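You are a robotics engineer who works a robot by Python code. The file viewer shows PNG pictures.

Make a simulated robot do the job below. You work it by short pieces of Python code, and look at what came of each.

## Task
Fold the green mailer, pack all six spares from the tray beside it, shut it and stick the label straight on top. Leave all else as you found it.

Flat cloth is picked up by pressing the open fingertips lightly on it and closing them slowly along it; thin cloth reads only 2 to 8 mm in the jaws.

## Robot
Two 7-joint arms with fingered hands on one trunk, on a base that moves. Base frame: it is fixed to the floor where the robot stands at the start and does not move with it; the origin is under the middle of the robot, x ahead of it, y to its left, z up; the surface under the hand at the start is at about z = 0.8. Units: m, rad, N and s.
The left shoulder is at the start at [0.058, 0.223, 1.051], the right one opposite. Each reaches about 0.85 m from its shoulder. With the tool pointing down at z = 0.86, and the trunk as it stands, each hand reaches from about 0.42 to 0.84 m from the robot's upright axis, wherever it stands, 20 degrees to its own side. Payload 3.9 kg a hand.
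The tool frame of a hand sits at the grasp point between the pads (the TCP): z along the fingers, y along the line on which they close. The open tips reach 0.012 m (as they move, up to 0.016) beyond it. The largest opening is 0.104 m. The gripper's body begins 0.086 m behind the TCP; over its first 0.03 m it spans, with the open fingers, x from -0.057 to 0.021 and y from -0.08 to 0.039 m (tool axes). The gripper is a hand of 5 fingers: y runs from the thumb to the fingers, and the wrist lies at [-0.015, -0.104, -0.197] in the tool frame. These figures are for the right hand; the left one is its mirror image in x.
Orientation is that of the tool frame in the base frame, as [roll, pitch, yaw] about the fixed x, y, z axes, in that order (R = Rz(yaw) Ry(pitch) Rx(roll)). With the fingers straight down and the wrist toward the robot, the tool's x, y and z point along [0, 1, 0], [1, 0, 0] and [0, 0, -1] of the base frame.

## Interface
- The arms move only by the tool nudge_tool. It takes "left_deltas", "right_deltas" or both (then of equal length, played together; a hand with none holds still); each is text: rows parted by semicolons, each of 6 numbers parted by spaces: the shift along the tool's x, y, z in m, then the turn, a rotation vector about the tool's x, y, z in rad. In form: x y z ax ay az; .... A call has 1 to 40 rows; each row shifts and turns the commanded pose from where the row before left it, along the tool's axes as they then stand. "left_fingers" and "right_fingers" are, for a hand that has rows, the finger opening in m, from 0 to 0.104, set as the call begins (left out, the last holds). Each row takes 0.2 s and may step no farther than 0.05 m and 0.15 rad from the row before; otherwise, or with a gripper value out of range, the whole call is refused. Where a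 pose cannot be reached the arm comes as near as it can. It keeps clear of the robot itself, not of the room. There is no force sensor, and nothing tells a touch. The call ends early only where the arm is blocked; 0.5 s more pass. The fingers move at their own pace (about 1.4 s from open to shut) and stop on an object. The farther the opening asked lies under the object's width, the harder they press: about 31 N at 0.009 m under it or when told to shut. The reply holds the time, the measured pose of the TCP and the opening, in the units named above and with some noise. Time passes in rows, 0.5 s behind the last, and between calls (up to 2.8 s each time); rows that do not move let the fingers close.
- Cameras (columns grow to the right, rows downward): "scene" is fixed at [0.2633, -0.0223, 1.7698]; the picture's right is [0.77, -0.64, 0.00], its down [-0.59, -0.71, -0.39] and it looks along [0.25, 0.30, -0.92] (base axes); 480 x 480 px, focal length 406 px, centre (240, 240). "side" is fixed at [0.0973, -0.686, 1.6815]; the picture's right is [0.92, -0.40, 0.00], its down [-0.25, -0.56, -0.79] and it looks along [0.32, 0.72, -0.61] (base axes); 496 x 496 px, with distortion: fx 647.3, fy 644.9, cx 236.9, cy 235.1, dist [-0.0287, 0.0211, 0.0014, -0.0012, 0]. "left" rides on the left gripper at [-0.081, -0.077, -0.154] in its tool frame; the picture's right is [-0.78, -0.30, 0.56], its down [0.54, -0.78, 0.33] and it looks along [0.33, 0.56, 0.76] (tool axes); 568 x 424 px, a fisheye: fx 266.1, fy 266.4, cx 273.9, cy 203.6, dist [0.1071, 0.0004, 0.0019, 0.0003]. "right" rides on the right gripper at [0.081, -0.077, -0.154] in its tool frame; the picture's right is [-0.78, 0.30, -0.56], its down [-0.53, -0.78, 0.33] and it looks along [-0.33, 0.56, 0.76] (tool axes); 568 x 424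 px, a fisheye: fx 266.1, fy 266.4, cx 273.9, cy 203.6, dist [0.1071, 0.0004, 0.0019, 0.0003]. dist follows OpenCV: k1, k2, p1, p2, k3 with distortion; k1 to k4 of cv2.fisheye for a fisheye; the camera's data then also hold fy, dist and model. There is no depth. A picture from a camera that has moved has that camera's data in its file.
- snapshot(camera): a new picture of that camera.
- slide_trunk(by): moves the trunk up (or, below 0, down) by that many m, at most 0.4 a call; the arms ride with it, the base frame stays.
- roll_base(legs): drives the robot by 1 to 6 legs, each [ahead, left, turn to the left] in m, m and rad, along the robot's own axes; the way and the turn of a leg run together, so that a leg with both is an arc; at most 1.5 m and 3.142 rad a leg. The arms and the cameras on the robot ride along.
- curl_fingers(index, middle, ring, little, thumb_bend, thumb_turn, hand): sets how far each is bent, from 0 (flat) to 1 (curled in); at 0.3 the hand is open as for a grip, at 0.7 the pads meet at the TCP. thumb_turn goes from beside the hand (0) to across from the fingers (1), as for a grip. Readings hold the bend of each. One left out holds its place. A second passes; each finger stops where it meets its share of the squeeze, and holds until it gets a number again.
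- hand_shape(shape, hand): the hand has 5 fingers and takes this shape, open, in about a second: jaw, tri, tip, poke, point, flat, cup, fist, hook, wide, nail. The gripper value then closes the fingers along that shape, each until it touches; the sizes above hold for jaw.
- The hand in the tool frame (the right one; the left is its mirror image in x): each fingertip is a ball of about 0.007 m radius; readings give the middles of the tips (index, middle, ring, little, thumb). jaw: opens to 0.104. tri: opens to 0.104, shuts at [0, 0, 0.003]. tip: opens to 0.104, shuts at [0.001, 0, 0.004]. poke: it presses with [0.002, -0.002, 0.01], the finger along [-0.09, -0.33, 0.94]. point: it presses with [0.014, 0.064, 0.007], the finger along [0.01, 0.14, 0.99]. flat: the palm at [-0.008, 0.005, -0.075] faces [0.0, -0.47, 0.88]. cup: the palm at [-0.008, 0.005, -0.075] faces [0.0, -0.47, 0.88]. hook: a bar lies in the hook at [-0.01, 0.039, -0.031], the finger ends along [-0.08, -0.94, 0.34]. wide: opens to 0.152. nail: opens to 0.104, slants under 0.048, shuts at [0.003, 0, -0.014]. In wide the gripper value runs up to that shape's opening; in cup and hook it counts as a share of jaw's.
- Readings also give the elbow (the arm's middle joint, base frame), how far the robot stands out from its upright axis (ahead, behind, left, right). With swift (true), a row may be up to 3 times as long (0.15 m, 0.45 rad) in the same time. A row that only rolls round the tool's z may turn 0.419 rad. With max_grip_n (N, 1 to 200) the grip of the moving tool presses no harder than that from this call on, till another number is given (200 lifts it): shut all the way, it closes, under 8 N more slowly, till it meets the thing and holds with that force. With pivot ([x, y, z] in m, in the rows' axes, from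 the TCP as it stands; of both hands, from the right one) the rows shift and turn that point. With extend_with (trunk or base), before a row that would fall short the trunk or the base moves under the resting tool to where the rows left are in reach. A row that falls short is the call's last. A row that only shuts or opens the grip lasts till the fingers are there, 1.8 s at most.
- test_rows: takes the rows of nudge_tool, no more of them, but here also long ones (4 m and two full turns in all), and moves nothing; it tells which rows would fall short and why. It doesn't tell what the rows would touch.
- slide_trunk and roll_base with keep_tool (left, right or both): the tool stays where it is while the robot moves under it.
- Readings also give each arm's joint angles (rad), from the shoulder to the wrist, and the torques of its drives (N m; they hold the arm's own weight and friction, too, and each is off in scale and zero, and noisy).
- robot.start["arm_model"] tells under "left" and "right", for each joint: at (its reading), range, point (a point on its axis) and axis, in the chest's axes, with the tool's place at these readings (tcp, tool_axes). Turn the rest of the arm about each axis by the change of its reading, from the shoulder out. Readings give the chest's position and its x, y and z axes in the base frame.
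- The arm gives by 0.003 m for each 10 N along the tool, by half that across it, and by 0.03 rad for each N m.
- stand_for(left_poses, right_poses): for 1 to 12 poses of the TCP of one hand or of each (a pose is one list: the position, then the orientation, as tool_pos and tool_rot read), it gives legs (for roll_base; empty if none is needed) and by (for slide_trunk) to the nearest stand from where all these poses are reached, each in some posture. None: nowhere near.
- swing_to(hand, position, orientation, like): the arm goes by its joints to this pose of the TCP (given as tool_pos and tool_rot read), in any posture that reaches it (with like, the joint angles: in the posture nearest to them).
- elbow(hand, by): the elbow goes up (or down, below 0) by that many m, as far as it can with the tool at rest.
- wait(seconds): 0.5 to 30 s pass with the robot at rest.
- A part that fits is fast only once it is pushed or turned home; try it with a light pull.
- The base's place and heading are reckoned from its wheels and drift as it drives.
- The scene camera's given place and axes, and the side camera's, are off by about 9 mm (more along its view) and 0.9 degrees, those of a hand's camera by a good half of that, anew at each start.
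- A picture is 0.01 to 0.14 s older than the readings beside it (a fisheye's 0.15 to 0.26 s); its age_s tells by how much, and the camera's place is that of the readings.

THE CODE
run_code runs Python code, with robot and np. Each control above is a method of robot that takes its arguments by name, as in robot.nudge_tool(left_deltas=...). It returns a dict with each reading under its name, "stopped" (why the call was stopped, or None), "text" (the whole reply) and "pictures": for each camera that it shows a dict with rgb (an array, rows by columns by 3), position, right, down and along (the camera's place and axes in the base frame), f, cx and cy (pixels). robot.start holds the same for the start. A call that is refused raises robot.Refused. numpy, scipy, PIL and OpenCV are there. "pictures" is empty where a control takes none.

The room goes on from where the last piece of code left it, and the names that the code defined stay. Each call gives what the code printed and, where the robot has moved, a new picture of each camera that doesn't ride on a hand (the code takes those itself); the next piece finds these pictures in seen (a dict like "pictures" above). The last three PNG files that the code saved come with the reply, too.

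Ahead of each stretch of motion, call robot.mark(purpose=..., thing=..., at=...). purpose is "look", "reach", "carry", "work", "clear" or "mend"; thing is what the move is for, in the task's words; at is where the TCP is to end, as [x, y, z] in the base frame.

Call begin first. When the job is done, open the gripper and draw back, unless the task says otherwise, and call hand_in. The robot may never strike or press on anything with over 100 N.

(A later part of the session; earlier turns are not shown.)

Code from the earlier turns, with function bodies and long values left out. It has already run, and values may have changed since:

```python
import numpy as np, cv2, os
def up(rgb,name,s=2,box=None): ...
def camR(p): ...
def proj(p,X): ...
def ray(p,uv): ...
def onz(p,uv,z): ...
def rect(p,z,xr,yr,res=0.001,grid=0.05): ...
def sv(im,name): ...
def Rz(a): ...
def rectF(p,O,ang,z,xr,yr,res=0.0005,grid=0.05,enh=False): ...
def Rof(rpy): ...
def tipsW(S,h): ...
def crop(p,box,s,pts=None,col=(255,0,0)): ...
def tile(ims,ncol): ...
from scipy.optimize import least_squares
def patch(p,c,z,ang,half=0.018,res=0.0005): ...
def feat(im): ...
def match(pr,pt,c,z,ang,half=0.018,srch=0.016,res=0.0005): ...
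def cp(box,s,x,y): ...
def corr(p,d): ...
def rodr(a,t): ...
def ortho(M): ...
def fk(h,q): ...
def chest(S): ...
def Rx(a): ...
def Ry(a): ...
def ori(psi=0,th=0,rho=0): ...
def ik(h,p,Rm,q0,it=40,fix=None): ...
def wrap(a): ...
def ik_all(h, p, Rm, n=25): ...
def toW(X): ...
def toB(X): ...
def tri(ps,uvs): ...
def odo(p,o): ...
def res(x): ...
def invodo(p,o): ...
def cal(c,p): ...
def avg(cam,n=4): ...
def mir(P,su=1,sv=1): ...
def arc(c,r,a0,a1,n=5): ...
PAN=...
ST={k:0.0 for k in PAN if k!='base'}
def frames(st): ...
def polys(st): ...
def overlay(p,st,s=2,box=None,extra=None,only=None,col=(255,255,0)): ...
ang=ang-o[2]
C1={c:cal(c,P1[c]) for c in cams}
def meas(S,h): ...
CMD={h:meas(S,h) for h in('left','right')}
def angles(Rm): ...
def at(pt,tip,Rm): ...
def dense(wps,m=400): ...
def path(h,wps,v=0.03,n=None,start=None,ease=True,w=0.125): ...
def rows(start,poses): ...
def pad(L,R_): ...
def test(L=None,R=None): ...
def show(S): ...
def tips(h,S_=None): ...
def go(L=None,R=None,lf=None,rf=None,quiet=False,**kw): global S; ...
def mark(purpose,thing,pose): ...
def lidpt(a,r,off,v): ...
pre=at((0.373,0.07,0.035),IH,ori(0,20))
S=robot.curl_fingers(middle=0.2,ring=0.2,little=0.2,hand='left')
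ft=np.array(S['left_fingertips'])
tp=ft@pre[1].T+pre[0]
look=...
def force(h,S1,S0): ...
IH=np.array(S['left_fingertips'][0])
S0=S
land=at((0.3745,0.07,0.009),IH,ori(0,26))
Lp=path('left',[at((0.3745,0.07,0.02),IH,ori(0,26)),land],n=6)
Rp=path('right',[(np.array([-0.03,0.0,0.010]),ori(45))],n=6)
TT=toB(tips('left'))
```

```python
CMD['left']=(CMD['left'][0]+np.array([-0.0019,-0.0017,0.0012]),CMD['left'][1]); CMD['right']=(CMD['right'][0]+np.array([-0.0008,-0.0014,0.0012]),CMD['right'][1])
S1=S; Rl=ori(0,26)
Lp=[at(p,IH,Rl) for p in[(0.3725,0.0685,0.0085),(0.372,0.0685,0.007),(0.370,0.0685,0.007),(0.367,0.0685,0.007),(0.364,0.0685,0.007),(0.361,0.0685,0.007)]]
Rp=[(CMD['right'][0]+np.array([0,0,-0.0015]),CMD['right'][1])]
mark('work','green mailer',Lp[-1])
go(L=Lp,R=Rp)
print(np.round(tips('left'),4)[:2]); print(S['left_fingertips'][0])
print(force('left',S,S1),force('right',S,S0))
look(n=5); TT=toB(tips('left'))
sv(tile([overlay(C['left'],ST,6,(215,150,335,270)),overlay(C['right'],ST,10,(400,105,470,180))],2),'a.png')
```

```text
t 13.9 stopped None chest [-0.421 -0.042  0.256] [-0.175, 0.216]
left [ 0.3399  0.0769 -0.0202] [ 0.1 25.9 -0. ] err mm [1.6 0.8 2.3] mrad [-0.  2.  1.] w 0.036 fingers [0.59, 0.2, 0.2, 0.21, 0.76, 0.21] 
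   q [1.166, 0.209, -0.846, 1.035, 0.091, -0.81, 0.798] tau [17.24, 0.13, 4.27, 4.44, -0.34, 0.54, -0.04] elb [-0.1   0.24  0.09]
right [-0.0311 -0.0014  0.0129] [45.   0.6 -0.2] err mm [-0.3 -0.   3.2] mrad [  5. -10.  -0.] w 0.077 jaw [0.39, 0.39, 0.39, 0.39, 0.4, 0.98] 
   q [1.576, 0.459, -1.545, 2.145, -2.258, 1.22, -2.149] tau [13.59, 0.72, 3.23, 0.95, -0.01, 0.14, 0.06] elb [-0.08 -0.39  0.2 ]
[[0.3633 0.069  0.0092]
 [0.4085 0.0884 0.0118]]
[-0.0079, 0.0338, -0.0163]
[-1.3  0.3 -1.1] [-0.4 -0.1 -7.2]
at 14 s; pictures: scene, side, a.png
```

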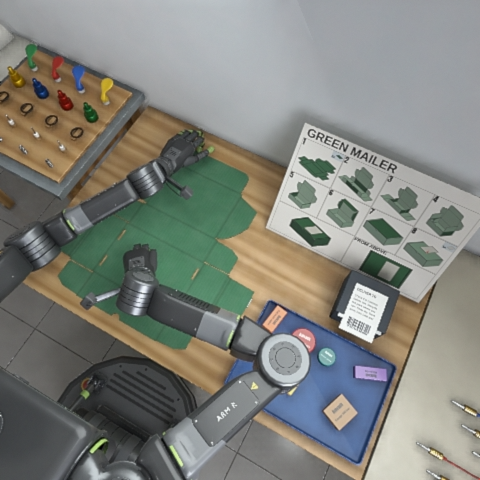

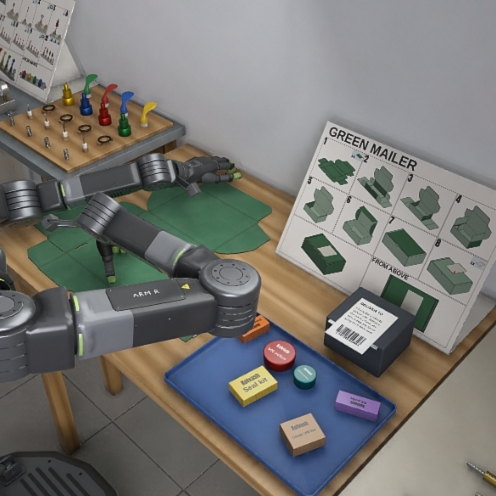

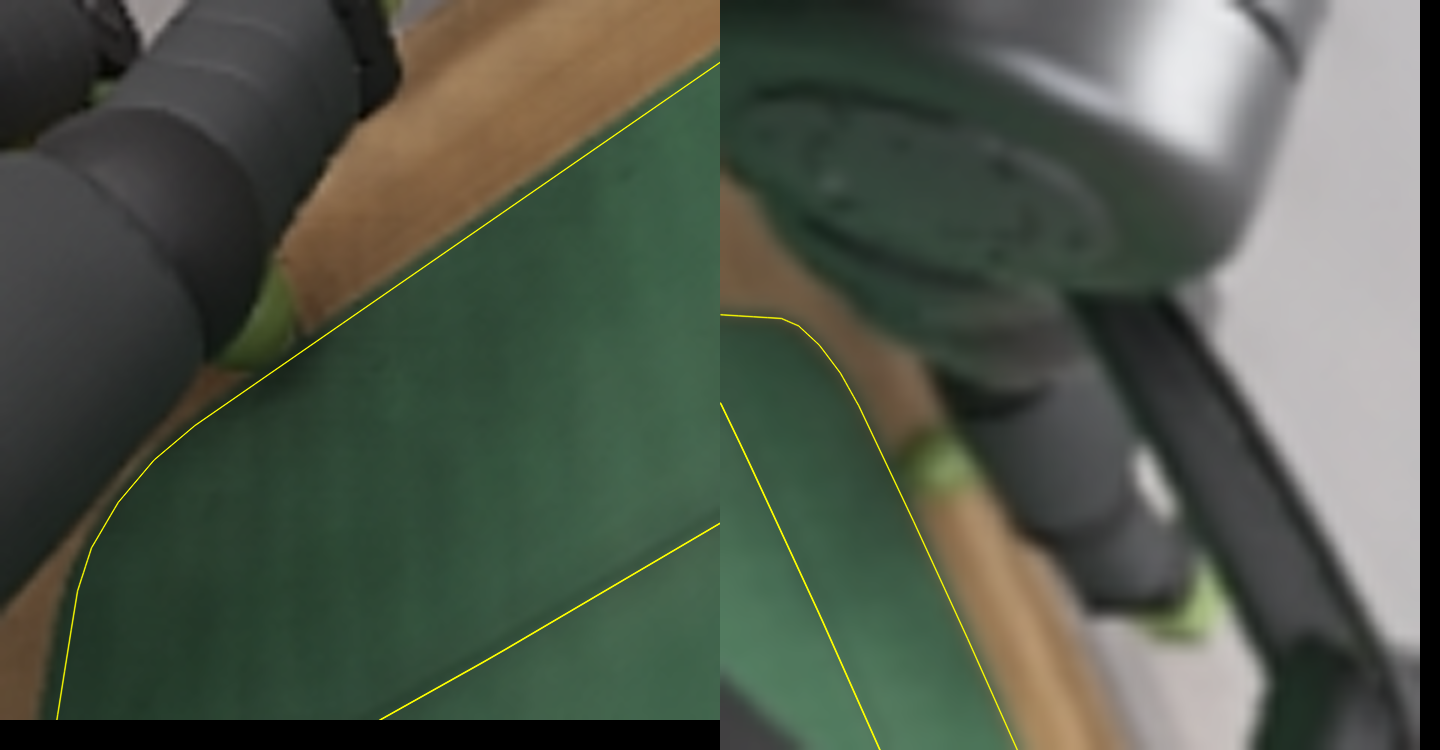

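```python
S1=S
Lp=[at(p,IH,Rl) for p in[(0.357,0.0685,0.0075),(0.353,0.0685,0.008),(0.350,0.0685,0.010),(0.349,0.0685,0.016),(0.3485,0.0685,0.025),(0.348,0.0685,0.034),(0.3472,0.0685,0.040)]]
mark('work','green mailer',Lp[-1])
go(L=Lp)
print(np.round(tips('left'),4)[:2]); print(S['left_fingertips'][0])
print(force('left',S,S1),force('right',S,S0))
look(n=4); st=dict(ST,back=9)
sv(overlay(C['left'],st,2),'a.png'); sv(overlay(C['right'],st,2),'b.png'); sv(overlay(C['side'],st,5,(60,130,300,300)),'c.png')
```

```text
t 15.7 stopped None chest [-0.421 -0.041  0.257] [-0.175, 0.216]
left [0.3262 0.0762 0.011 ] [ 0.1 25.9 -0. ] err mm [1.6 0.1 0.5] mrad [-0.  2.  1.] w 0.0363 fingers [0.59, 0.2, 0.2, 0.21, 0.76, 0.21] 
   q [1.18, 0.251, -0.852, 1.164, 0.131, -0.918, 0.792] tau [17.92, -0.15, 5.0, 4.68, -0.59, 0.82, 0.04] elb [-0.11  0.25  0.09]
right [-0.0317 -0.0016  0.0133] [44.9  0.8  0. ] err mm [-0.9 -0.2  3.6] mrad [ 10. -10.  -2.] w 0.0764 jaw [0.39, 0.4, 0.39, 0.39, 0.4, 0.99] 
   q [1.574, 0.461, -1.546, 2.147, -2.26, 1.216, -2.15] tau [13.38, 1.05, 3.41, -0.27, -0.5, 0.23, 0.06] elb [-0.08 -0.39  0.2 ]
[[0.3489 0.0677 0.0393]
 [0.3947 0.0878 0.043 ]]
[-0.0086, 0.0328, -0.0155]
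[ 1.8 -0.1  1. ] [ 2.6  1.1 -8.8]
at 16 s; pictures: scene, side, a.png, b.png, c.png
```

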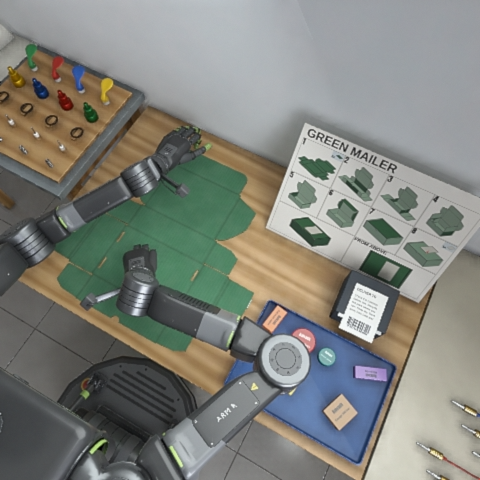

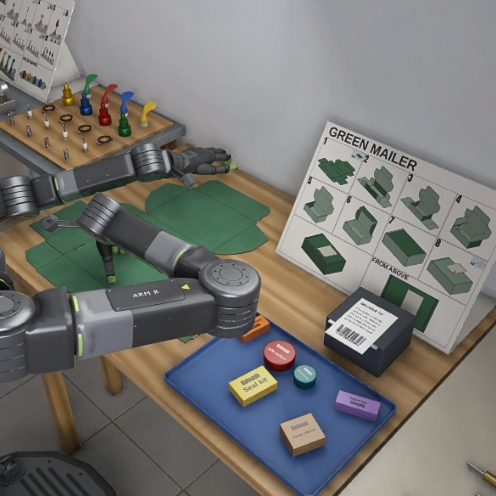

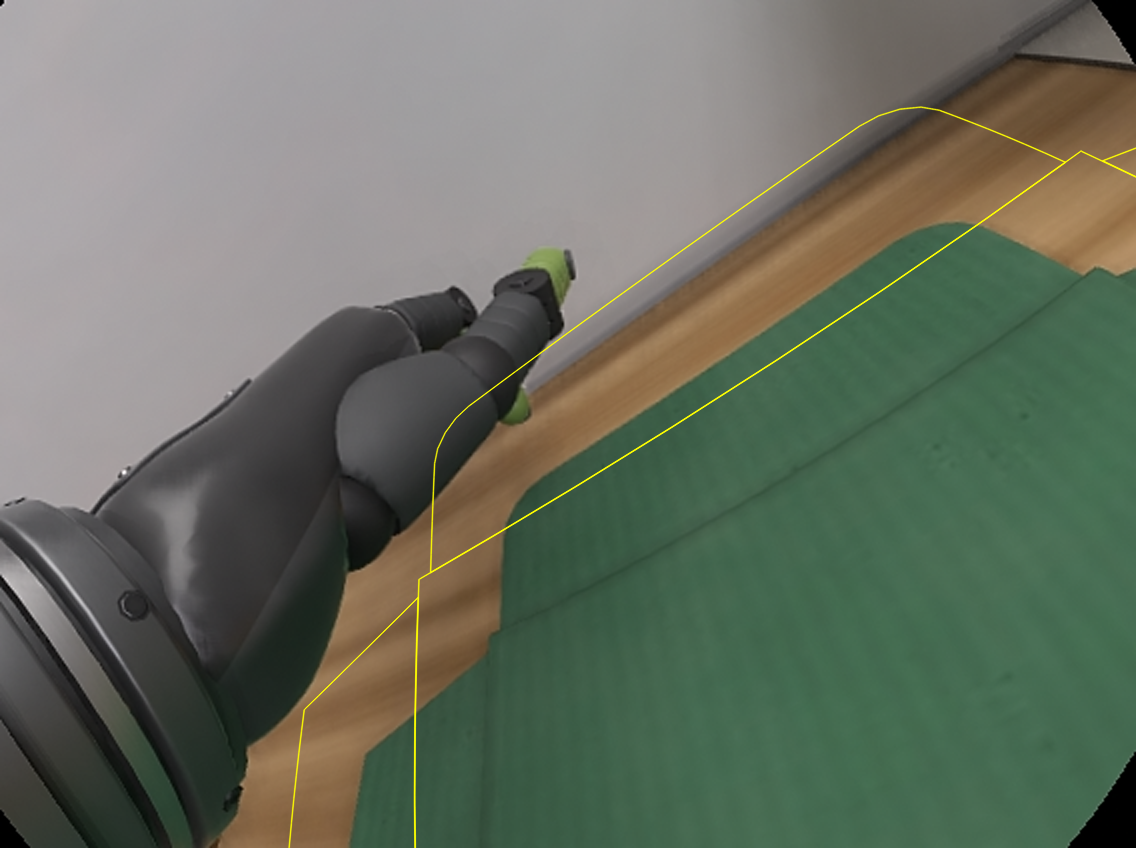

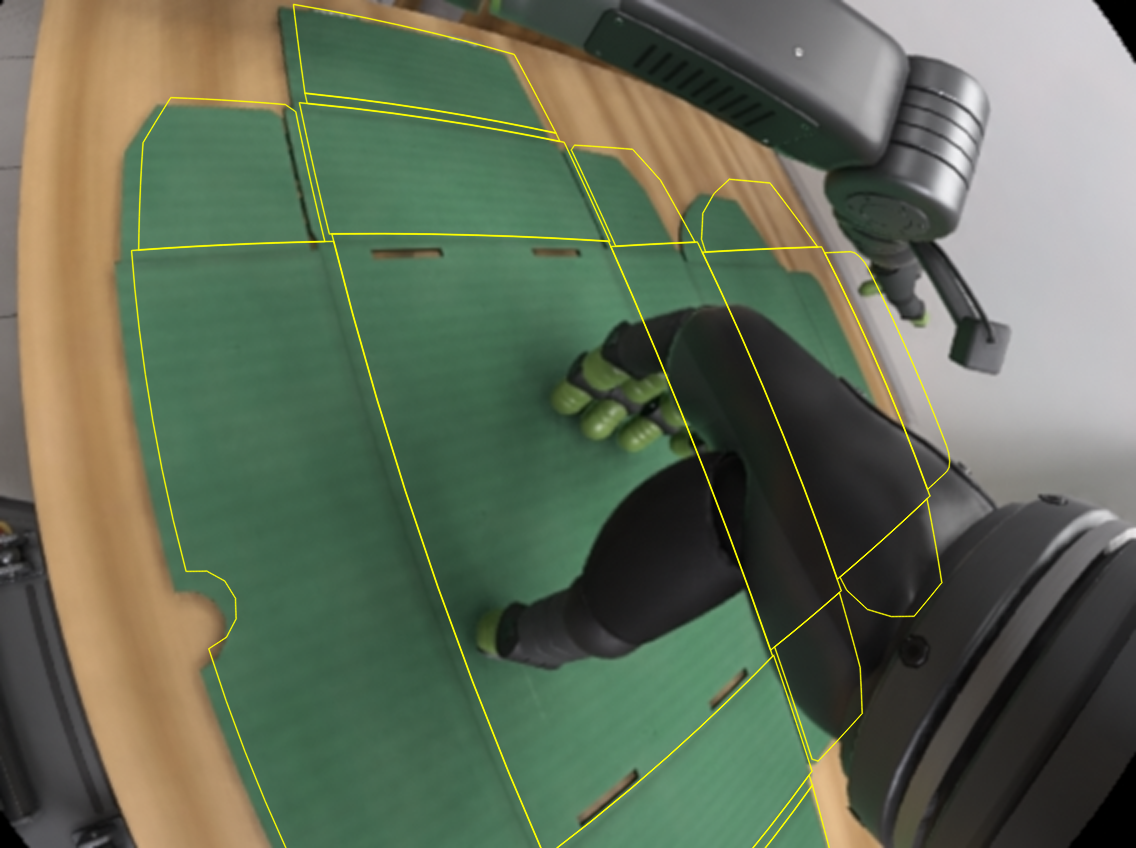

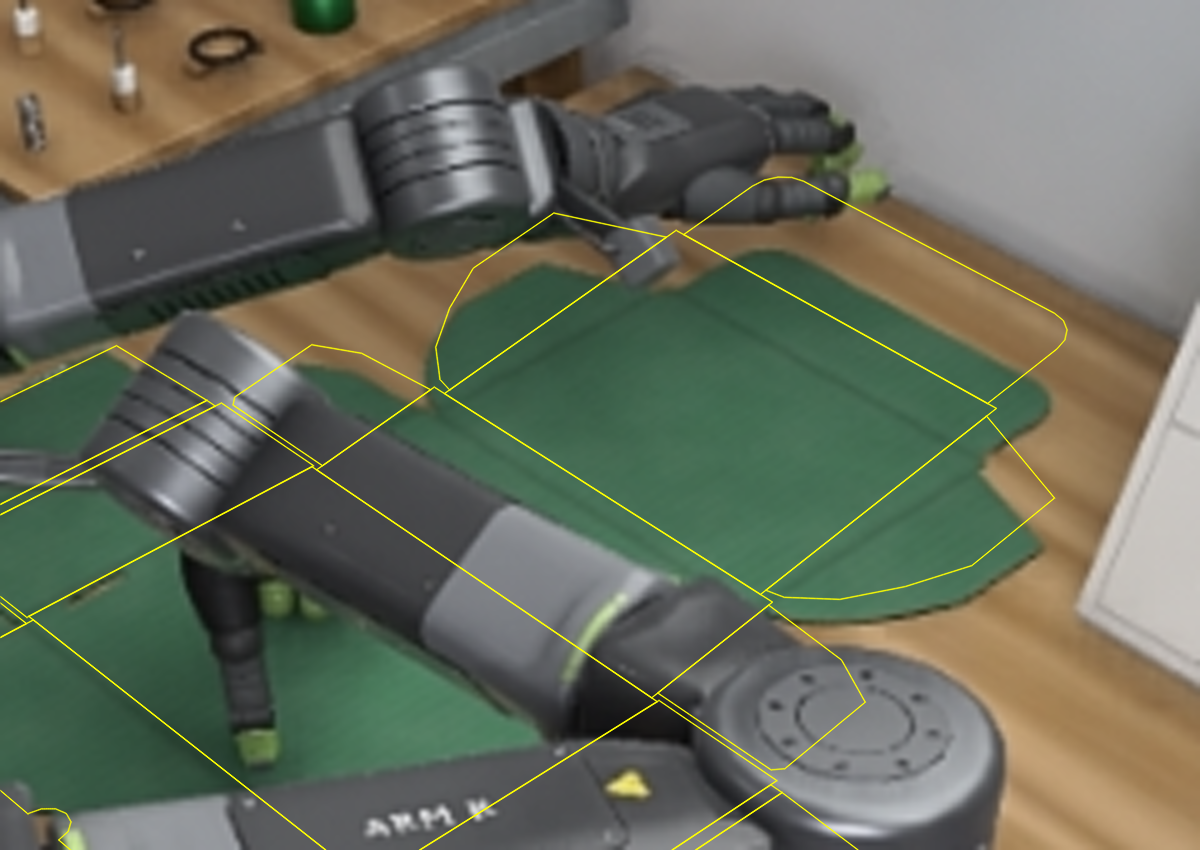

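```python
def green(rgb):
    a=np.asarray(rgb,np.float32); r,g,b=a[...,0],a[...,1],a[...,2]
    return (g-r)/(g+r+8), (b-r)/(g+r+8)
HINGE={}
def free_edges(k):
    P=np.array(PAN[k][3]); E=[]
    for i in range(len(P)):
        a,b=P[i],P[(i+1)%len(P)]; hinge=False
        for kk,(par,pt,ax,_) in PAN.items():
            if par is None or not(kk==k or par==k): continue
            j=0 if ax[1] else 1
            if abs(a[j]-pt[j])<1e-4 and abs(b[j]-pt[j])<1e-4: hinge=True
        if not hinge: E.append((a,b))
    return E
SAMP={}
for k in PAN:
    P=np.array(PAN[k][3]); cen=P.mean(0); L_=[]
    for a,b in free_edges(k):
        l=np.linalg.norm(b-a)
        if l<0.005: continue
        t=(b-a)/l; nrm=np.array([t[1],-t[0]])
        if cv2.pointPolygonTest(P.astype(np.float32),tuple(map(float,(a+b)/2+nrm*0.001)),False)>0: nrm=-nrm
        m=max(1,int(l/0.007))
        for f in (np.arange(m)+.5)/m: L_.append(np.r_[a+(b-a)*f,t,nrm])
    SAMP[k]=np.array(L_).reshape(-1,6)
def pts3(st,k,F2,Fm=None):
    Fm=Fm or frames(st); return np.c_[F2,np.zeros(len(F2))]@Fm[k][0].T+Fm[k][1]
def bil(im,uv): return cv2.remap(im,uv[...,0].astype(np.float32),uv[...,1].astype(np.float32),cv2.INTER_LINEAR,borderValue=-9)
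def find_edges(p,st,rng,only=None):
    g,bl=green(p['rgb']); lum=np.asarray(p['rgb'],np.float32).sum(2); Fm=frames(st); out=[]; s=np.arange(-rng-3,rng+3.01,0.5)
    isg=((g>0.12)&(bl>0.0)&(bl<g)&(lum>45)).astype(np.float32)
    for k,A in SAMP.items():
        if len(A)==0 or (only and k not in only): continue
        X=toB(pts3(st,k,A[:,:2],Fm)); uv=proj(p,X); tt=proj(p,toB(pts3(st,k,A[:,:2]+A[:,2:4]*1e-3,Fm)))-uv; nn=proj(p,toB(pts3(st,k,A[:,:2]+A[:,4:]*1e-3,Fm)))-uv
        n=np.c_[tt[:,1],-tt[:,0]]; n/=np.linalg.norm(n,axis=1)[:,None]+1e-9; n*=np.sign((n*nn).sum(1))[:,None]
        U=uv[:,None]+n[:,None]*s[None,:,None]; G=bil(g,U); I=bil(isg,U); Lm=bil(lum,U); front=(X-p['position'])@p['along']>0.02
        for i in range(len(A)):
            if not front[i] or G[i].min()<-5: continue
            best=None
            for j in range(6,len(s)-6):
                if I[i,j-6:j-3].min()>0.9 and G[i,j+4:j+7].max()<0.04 and Lm[i,j+4:j+7].min()>210:
                    mid=(G[i,j-5]+G[i,j+5])/2
                    if G[i,j]>=mid>G[i,j+1]:
                        d=s[j]+0.5*(G[i,j]-mid)/(G[i,j]-G[i,j+1])
                        if best is None or abs(d)<abs(best): best=d
            if best is not None: out.append((k,A[i,:2],uv[i]+n[i]*best,n[i]))
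    return out
def fit(C,st,free,rngs=(14,7,3),prior=None,only=None,verbose=True):
    st=dict(st); st0=dict(st); cs=list(C)
    for rg in rngs:
        E={c:find_edges(C[c],st,rg if c in('left','right') else max(2,rg*0.45),only) for c in cs}
        G={c:{k:[np.array([e[j] for e in E[c] if e[0]==k]) for j in(1,2,3)] for k in set(e[0] for e in E[c])} for c in cs}
        def rs(x):
            s2=dict(st); s2.update(zip(free,x[:len(free)])); Fm=frames(s2); r=[]
            for ic,c in enumerate(cs):
                d=x[len(free)+6*ic:len(free)+6*ic+6]; p=corr(C[c],d); r.append(d/np.array([.0007]*3+[.002]*3))
                for k,(F2,uv,n) in G[c].items(): r.append(((proj(p,toB(pts3(s2,k,F2,Fm)))-uv)*n).sum(1)/(1.2 if c in('left','right') else 0.7))
            r.append(np.array([(s2[k]-st0[k])/((prior or {}).get(k,0.02 if k in'xyz' else 25)) for k in free]))
            return np.concatenate(r)
        so=least_squares(rs,np.r_[[st[k] for k in free],np.zeros(6*len(cs))],loss='cauchy',x_scale=np.r_[[0.001 if k in 'xyz' else 1 for k in free],[0.001]*6*len(cs)],max_nfev=25)
        st.update(zip(free,map(float,so.x[:len(free)])))
    if verbose:
        sd=np.sqrt(np.diag(np.linalg.pinv(so.jac.T@so.jac)))
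        print('fit',{c:len(E[c]) for c in cs},'med',round(float(np.median(np.abs(so.fun))),2),' '.join('%s=%.1f(%.1f)'%(k,st[k]*(1000 if k in'xyz' else 1),sd[i]*(1000 if k in'xyz' else 1)) for i,k in enumerate(free)))
    return st
print(fit(C1,ST,['x','y','yaw','z','tuck','lid']) and '')
st=fit(C,dict(ST,x=-0.006,y=-0.002,yaw=1),['x','y','yaw','z','tuck','lid'])
sv(overlay(C['left'],st,2),'a.png'); sv(overlay(C['right'],st,2),'b.png')
```

```text
fit {'scene': 254, 'side': 154, 'left': 99, 'right': 187} med 0.22 x=1.3(0.8) y=-0.3(0.9) yaw=0.2(0.1) z=-0.7(0.7) tuck=0.2(0.6) lid=0.1(0.2)

fit {'left': 58, 'right': 155, 'scene': 165, 'side': 155} med 0.19 x=-4.1(0.9) y=-2.2(0.8) yaw=0.7(0.1) z=-0.5(0.8) tuck=-0.3(0.5) lid=0.1(0.2)
at 16 s; pictures: a.png, b.png
```

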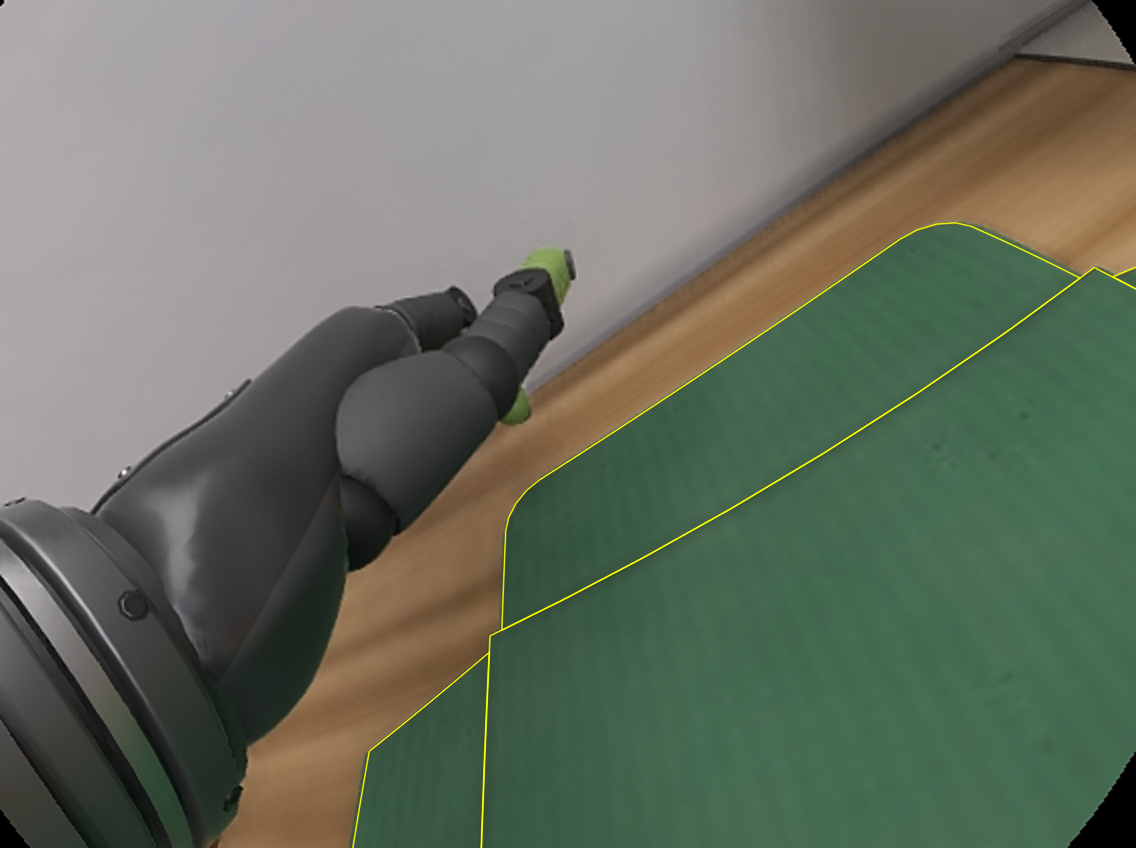

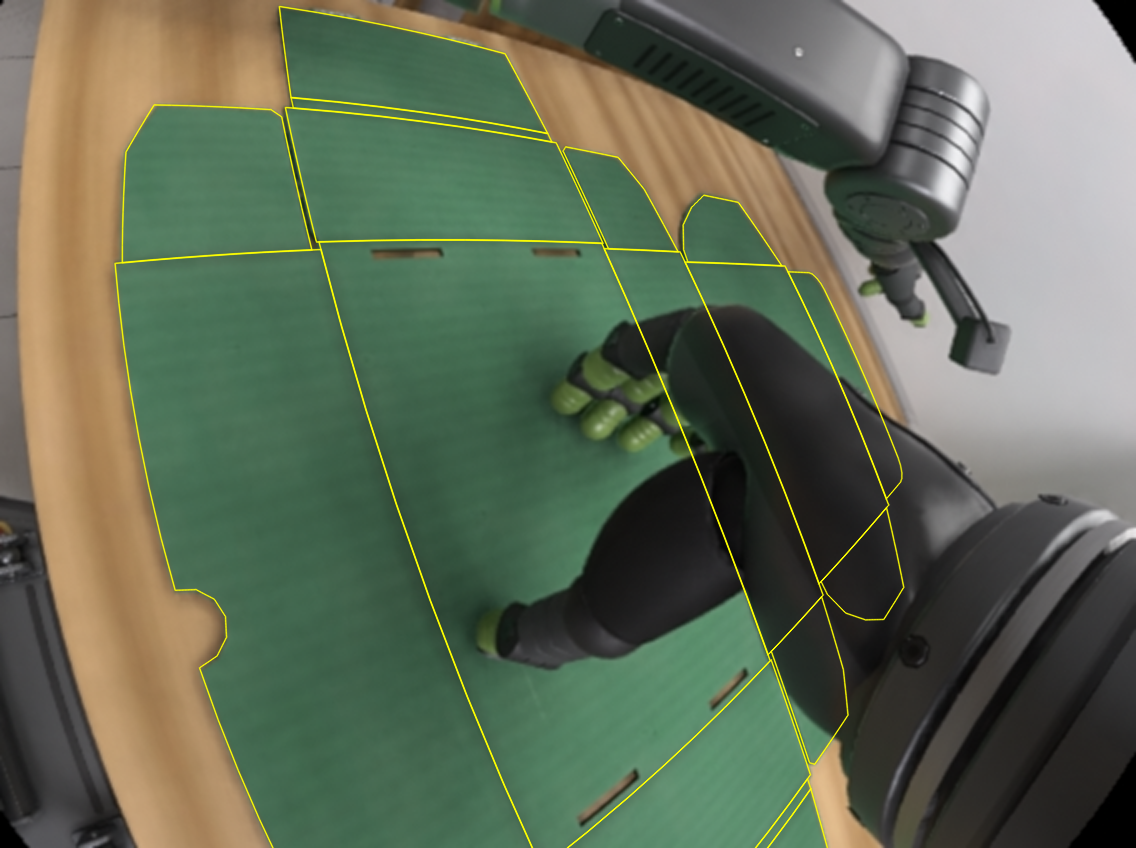

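```python
ST.update(x=st['x'],y=st['y'],yaw=st['yaw'],z=-0.0006); S1=S
Lp=path('left',[at((0.364,0.0685,0.03),IH,Rl),at((0.369,0.0685,0.014),IH,Rl)],n=4)+[at((0.369,0.0685,z),IH,Rl) for z in(0.009,0.006,0.004,0.004)]
Rp=[(CMD['right'][0]+np.array([0,0,-0.002]),CMD['right'][1])]
mark('mend','green mailer',Lp[-1])
go(L=Lp,R=Rp)
print(np.round(tips('left'),4)[:2]); print(S['left_fingertips'][:2])
print(force('left',S,S1),force('right',S,S0))
look(n=6); Ca=C
sv(tile([overlay(C['left'],ST,12,(235,180,295,240)),overlay(C['right'],ST,12,(400,120,460,180))],2),'a.png')
```

```text
t 17.5 stopped None chest [-0.422 -0.042  0.257] [-0.175, 0.216]
left [ 0.348   0.0771 -0.0217] [ 0.1 26.  -0.1] err mm [1.7 1.  3.8] mrad [-2. -1.  1.] w 0.0362 fingers [0.59, 0.2, 0.2, 0.21, 0.76, 0.21] 
   q [1.183, 0.188, -0.852, 0.972, 0.093, -0.771, 0.799] tau [15.67, -0.38, 3.79, 3.9, -0.31, 0.42, -0.01] elb [-0.11  0.23  0.09]
right [-0.0313 -0.0017  0.013 ] [44.8  0.8 -0.1] err mm [-0.5 -0.3  5.3] mrad [  9. -12.  -4.] w 0.0781 jaw [0.39, 0.39, 0.39, 0.39, 0.4, 0.98] 
   q [1.574, 0.459, -1.546, 2.143, -2.262, 1.216, -2.149] tau [11.62, 0.35, 2.05, -0.78, -0.2, 0.1, 0.02] elb [-0.08 -0.39  0.2 ]
[[0.372  0.0692 0.0074]
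 [0.4165 0.0888 0.0105]]
[[-0.008, 0.0343, -0.0156], [0.0115, 0.0757, 0.0011]]
[-0.9 -0.4 -2.9] [  3.2   3.7 -14.1]
at 18 s; pictures: scene, side, a.png
```

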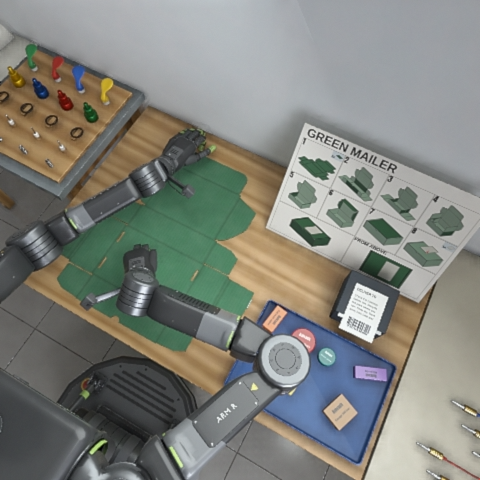

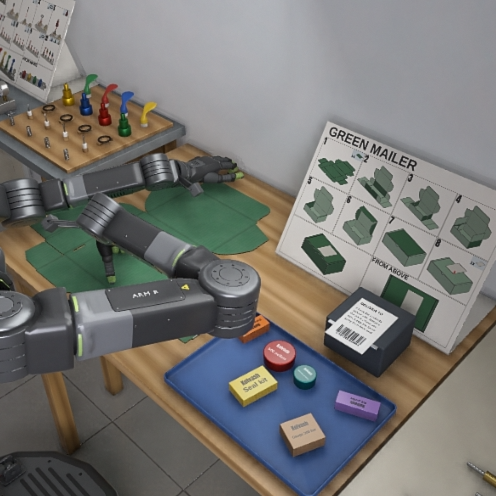

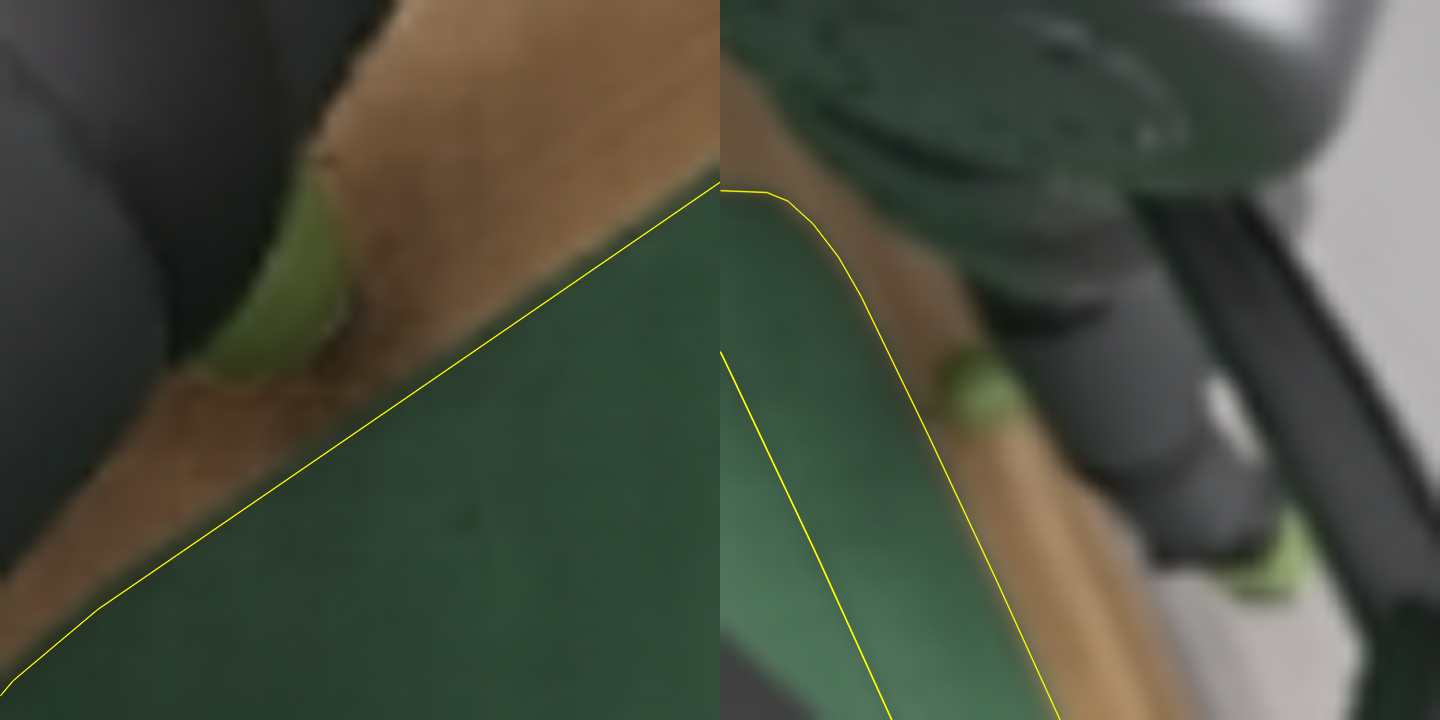

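```python
S2=S
Lp=[at((u,0.0685,0.0035),IH,Rl) for u in(0.366,0.363,0.3605,0.3585,0.3565,0.355,0.355)]
mark('work','green mailer',Lp[-1])
go(L=Lp)
print(np.round(tips('left'),4)[:2]); print(S['left_fingertips'][:2])
print(force('left',S,S1),force('right',S,S2))
look(n=6); st=fit(C,ST,['x','y','yaw','tuck','lid'],rngs=(6,3))
sv(tile([overlay(C['left'],ST,12,(235,180,295,240)),overlay(C['right'],ST,12,(400,120,460,180)),crop(C['left'],(235,180,295,240),12),crop(C['right'],(400,120,460,180),12)],2),'a.png')
```

```text
t 19.2 stopped None chest [-0.422 -0.042  0.256] [-0.175, 0.216]
left [ 0.3349  0.0761 -0.023 ] [ 0.1 26.2 -0.1] err mm [2.6 0.  3. ] mrad [-2. -3.  1.] w 0.0357 fingers [0.57, 0.2, 0.2, 0.21, 0.76, 0.21] 
   q [1.145, 0.22, -0.846, 1.066, 0.075, -0.815, 0.815] tau [15.2, 1.0, 4.03, 4.42, -0.31, 0.22, -0.03] elb [-0.11  0.24  0.08]
right [-0.0313 -0.0016  0.0132] [44.8  0.7  0. ] err mm [-0.5 -0.2  5.5] mrad [ 9. -9. -4.] w 0.0803 jaw [0.39, 0.39, 0.39, 0.39, 0.38, 0.99] 
   q [1.574, 0.459, -1.546, 2.142, -2.258, 1.218, -2.149] tau [12.71, 0.11, 1.74, -0.53, -0.26, 0.26, 0.01] elb [-0.08 -0.39  0.2 ]
[[0.3589 0.0683 0.0069]
 [0.4034 0.0878 0.0094]]
[[-0.0079, 0.0347, -0.0163], [0.0115, 0.0757, 0.0011]]
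[-4.6  0.9 -1.2] [-0.3 -1.1  1. ]
fit {'left': 39, 'right': 137, 'scene': 154, 'side': 105} med 0.2 x=-3.3(1.0) y=-1.3(0.7) yaw=0.7(0.1) tuck=0.2(0.5) lid=0.0(0.2)
at 19 s; pictures: scene, side, a.png
```

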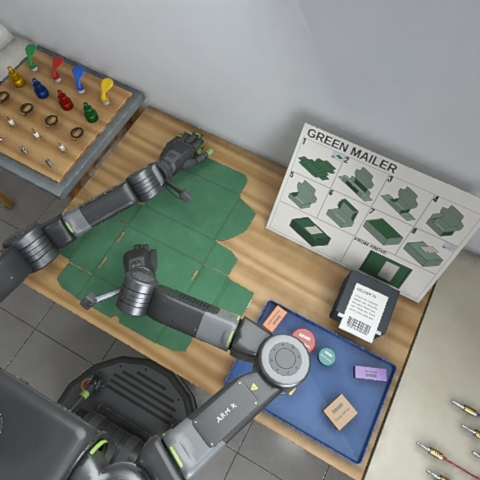

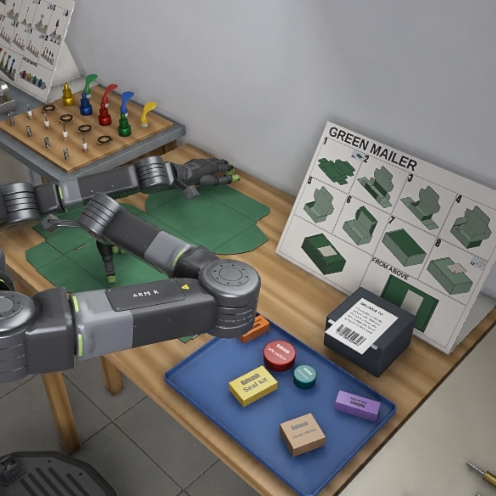

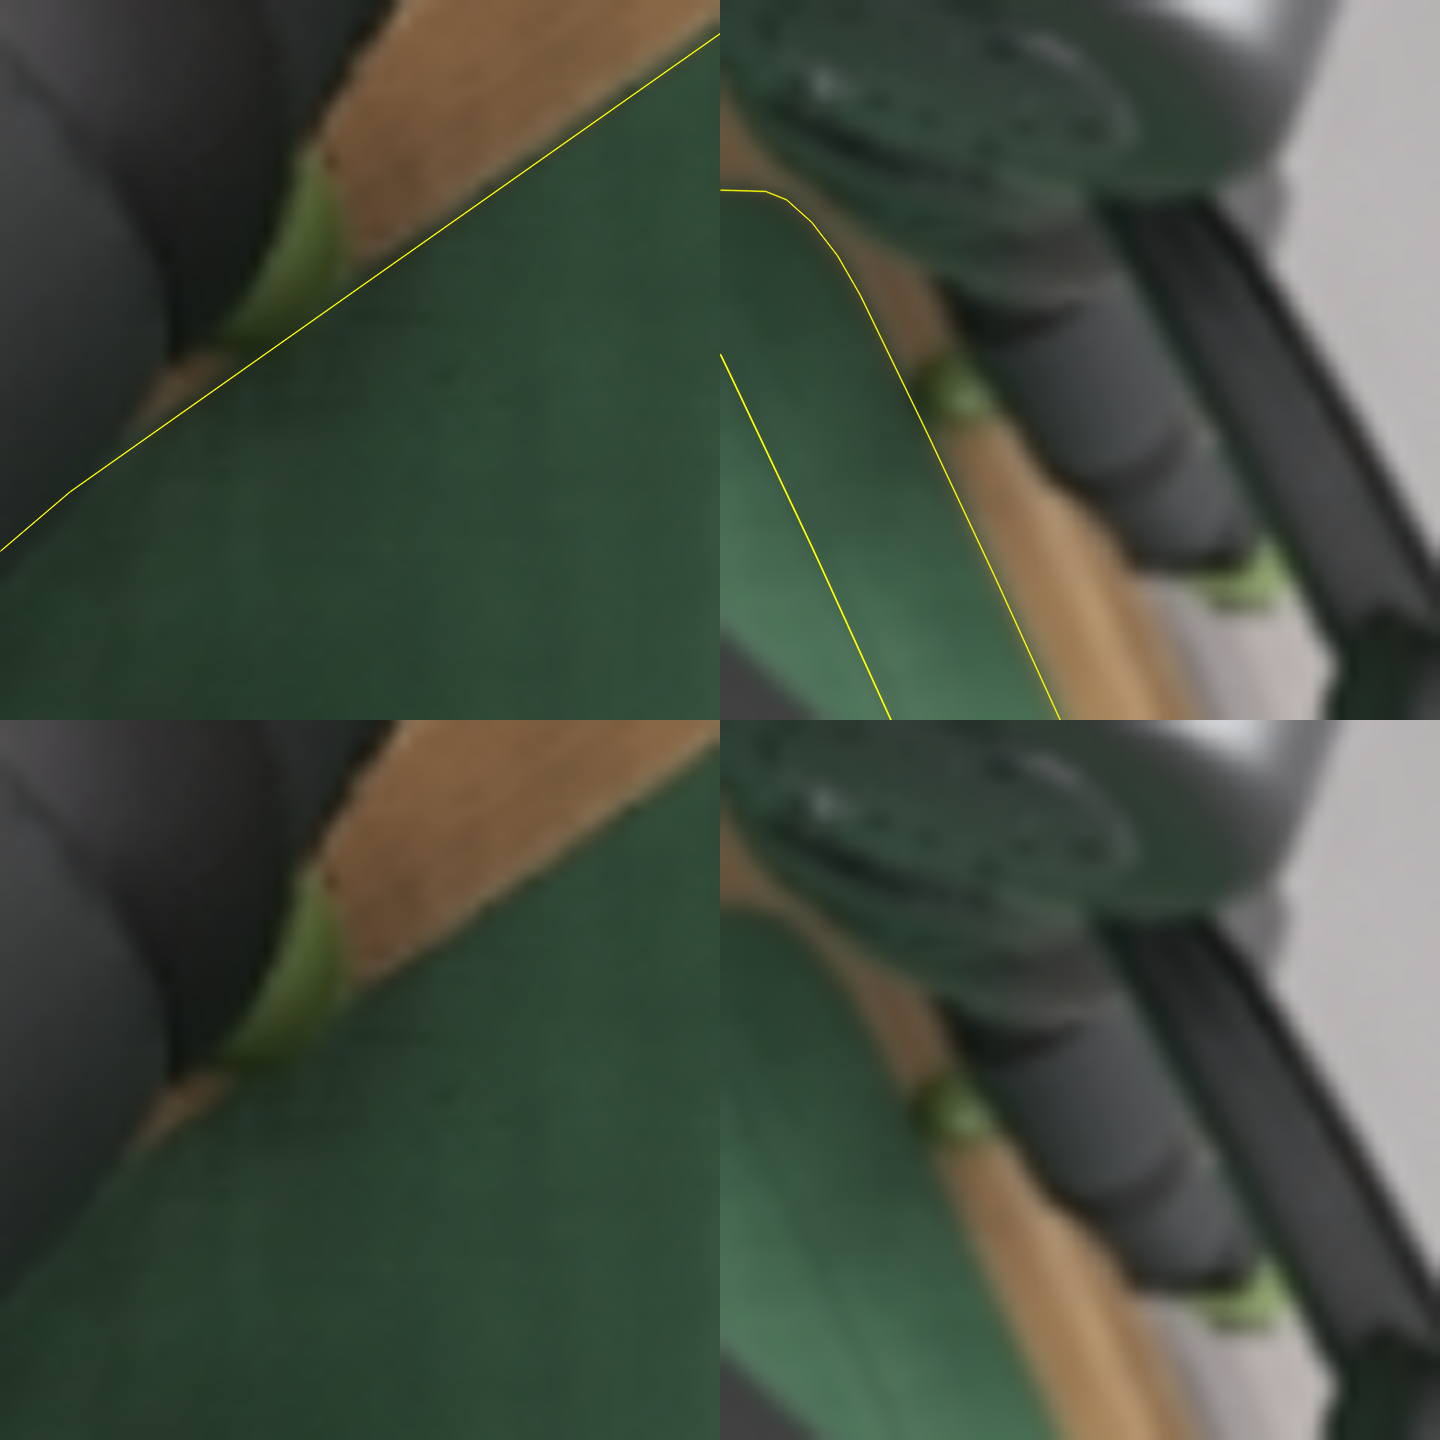

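```python
S3=S
Lp=[at((u,0.0685,z),IH,Rl) for u,z in[(0.354,0.005),(0.3535,0.008),(0.353,0.012),(0.3525,0.017),(0.352,0.022),(0.3515,0.026)]]
mark('work','green mailer',Lp[-1])
go(L=Lp)
print(np.round(tips('left'),4)[:2]); print(S['left_fingertips'][:2])
print(force('left',S,S1),force('right',S,S2))
look(n=6); st=fit(C,dict(ST,back=2),['x','y','yaw','back','tuck','lid'],rngs=(20,10,5,3))
sv(tile([crop(C['left'],(235,180,295,240),12),crop(C['right'],(400,120,460,180),12)],2),'a.png'); sv(overlay(C['left'],st,2),'b.png')
```

```text
t 20.9 stopped None chest [-0.421 -0.043  0.256] [-0.175, 0.216]
left [ 0.3305  0.0766 -0.0022] [ 0.2 25.9 -0. ] err mm [1.6 0.5 1.3] mrad [-0.  1.  3.] w 0.0356 fingers [0.56, 0.2, 0.2, 0.21, 0.76, 0.21] 
   q [1.175, 0.244, -0.866, 1.124, 0.117, -0.876, 0.812] tau [17.84, 0.52, 5.0, 5.54, -0.3, 0.52, -0.06] elb [-0.11  0.25  0.09]
right [-0.0311 -0.0018  0.0129] [44.7  0.6  0.1] err mm [-0.3 -0.4  5.2] mrad [ 8. -7. -5.] w 0.0786 jaw [0.39, 0.39, 0.39, 0.39, 0.4, 0.99] 
   q [1.576, 0.457, -1.545, 2.143, -2.258, 1.222, -2.147] tau [12.62, -0.29, 2.4, -0.37, -0.38, 0.13, -0.03] elb [-0.08 -0.39  0.2 ]
[[0.3557 0.0688 0.0277]
 [0.399  0.0883 0.0299]]
[[-0.0079, 0.0357, -0.0159], [0.0115, 0.0757, 0.0011]]
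[-6.2  0.7  2. ] [-0.3 -0.7  2.1]
fit {'left': 50, 'right': 160, 'scene': 159, 'side': 107} med 0.21 x=-3.1(0.8) y=-1.5(0.9) yaw=0.7(0.1) back=1.6(0.5) tuck=-0.6(0.5) lid=2.9(0.7)
at 21 s; pictures: scene, side, a.png, b.png
```

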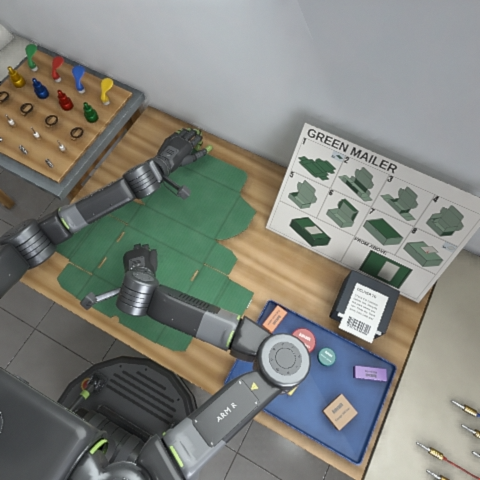

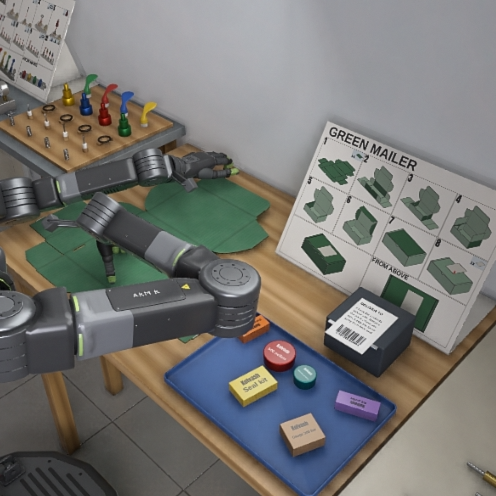

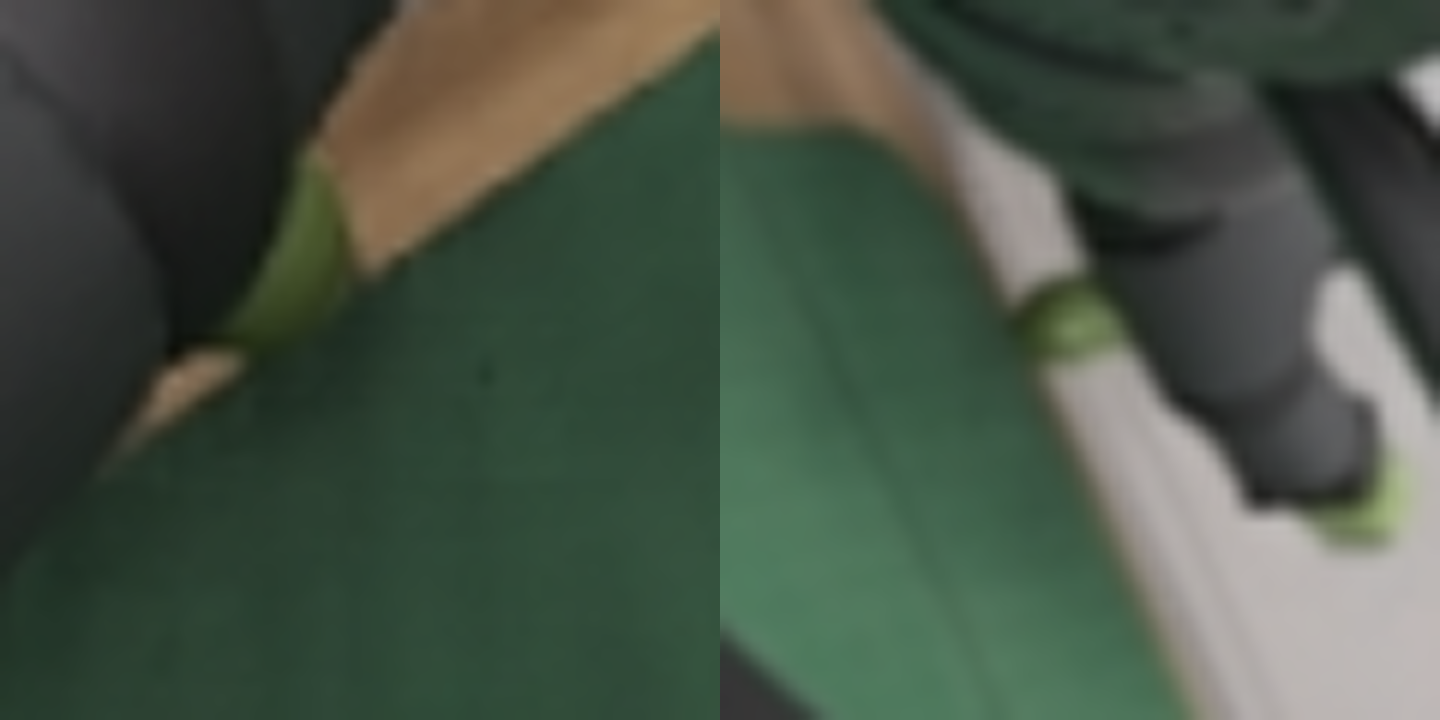

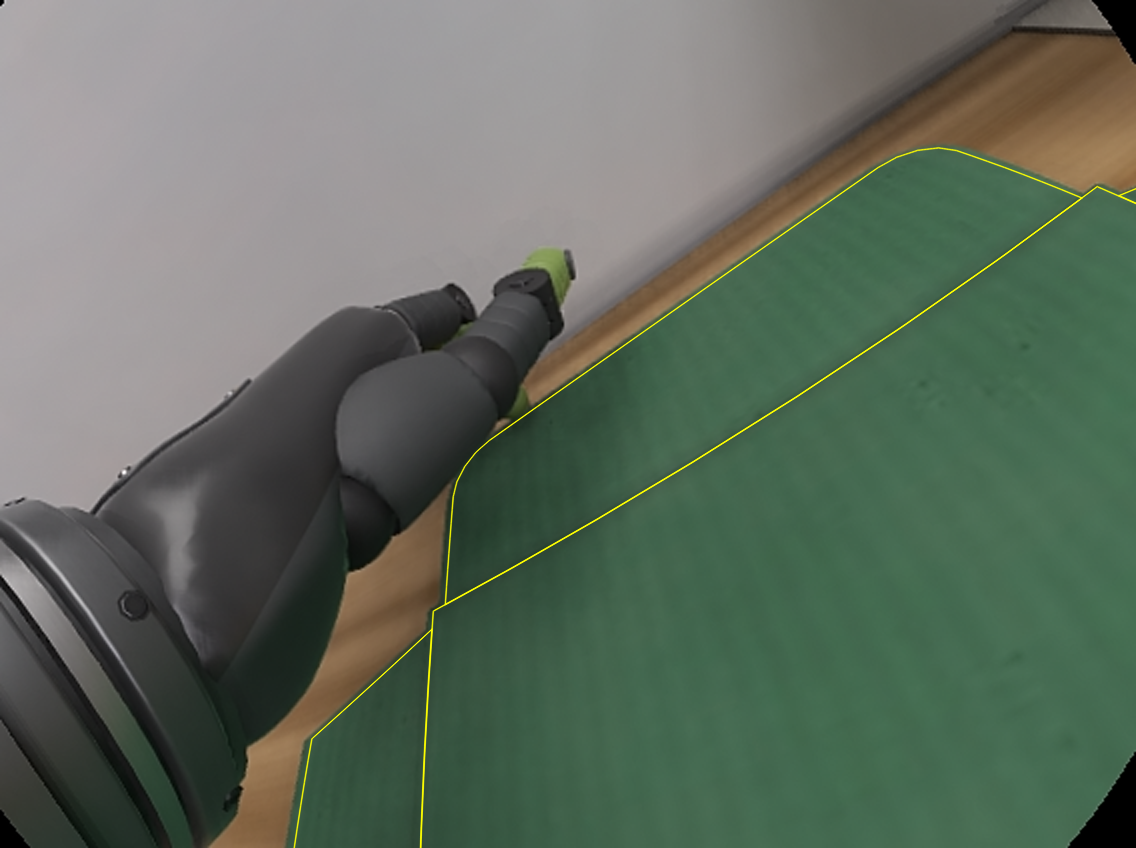

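```python
ST.update({k:st[k] for k in('x','y','yaw','back','lid')})
Hh=np.array([0.0726,0.0685,0.0003]); Ed=np.array([0.358,0.0685,0.019])
KL=CMD['left'][1].T@(Ed-CMD['left'][0]); print(KL)
def edgept(a,r): a=np.radians(a); return Hh+r*np.array([np.cos(a),0,np.sin(a)])
r0=np.linalg.norm(Ed-Hh)
Lp=[at(edgept(a,r0+0.0005),KL,Rl) for a in(5,7.5,11,15,19,22.5,25,26)]
mark('work','green mailer',Lp[-1])
go(L=Lp)
print(np.round(tips('left'),4)[:2]); print(S['left_fingertips'][:2])
look(n=4); st=fit(C,dict(ST,back=20,lid=8),['back','tuck','lid'],rngs=(25,12,6,3))
sv(overlay(C['left'],st,2),'a.png'); sv(overlay(C['right'],st,2),'b.png'); sv(overlay(C['side'],st,4,(20,60,320,320)),'c.png')
```

```text
[-0.0076      0.03607356 -0.00745903]
t 23.0 stopped None chest [-0.421 -0.043  0.256] [-0.175, 0.216]
left [0.3015 0.0763 0.1043] [ 0.1 26.  -0.1] err mm [0.5 0.2 0.9] mrad [-2. -1.  1.] w 0.0361 fingers [0.59, 0.2, 0.2, 0.21, 0.76, 0.21] 
   q [1.279, 0.305, -0.82, 1.368, 0.241, -1.154, 0.744] tau [17.86, 0.1, 5.75, 4.11, -0.64, 0.77, 0.0] elb [-0.09  0.27  0.12]
right [-0.0308 -0.0011  0.0132] [44.9  0.7 -0.1] err mm [0.  0.3 5.5] mrad [  7. -10.  -1.] w 0.0806 jaw [0.39, 0.39, 0.39, 0.39, 0.38, 0.99] 
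   q [1.578, 0.459, -1.545, 2.143, -2.257, 1.218, -2.15] tau [12.16, -0.23, 1.61, -0.2, 0.21, 0.33, 0.01] elb [-0.08 -0.39  0.2 ]
[[0.3242 0.0687 0.1333]
 [0.37   0.088  0.1365]]
[[-0.0077, 0.0331, -0.0161], [0.0115, 0.0757, 0.0011]]
fit {'left': 60, 'right': 158, 'scene': 231, 'side': 153} med 0.21 back=0.1(0.4) tuck=0.2(0.6) lid=0.2(0.6)
at 23 s; pictures: scene, side, a.png, b.png, c.png
```

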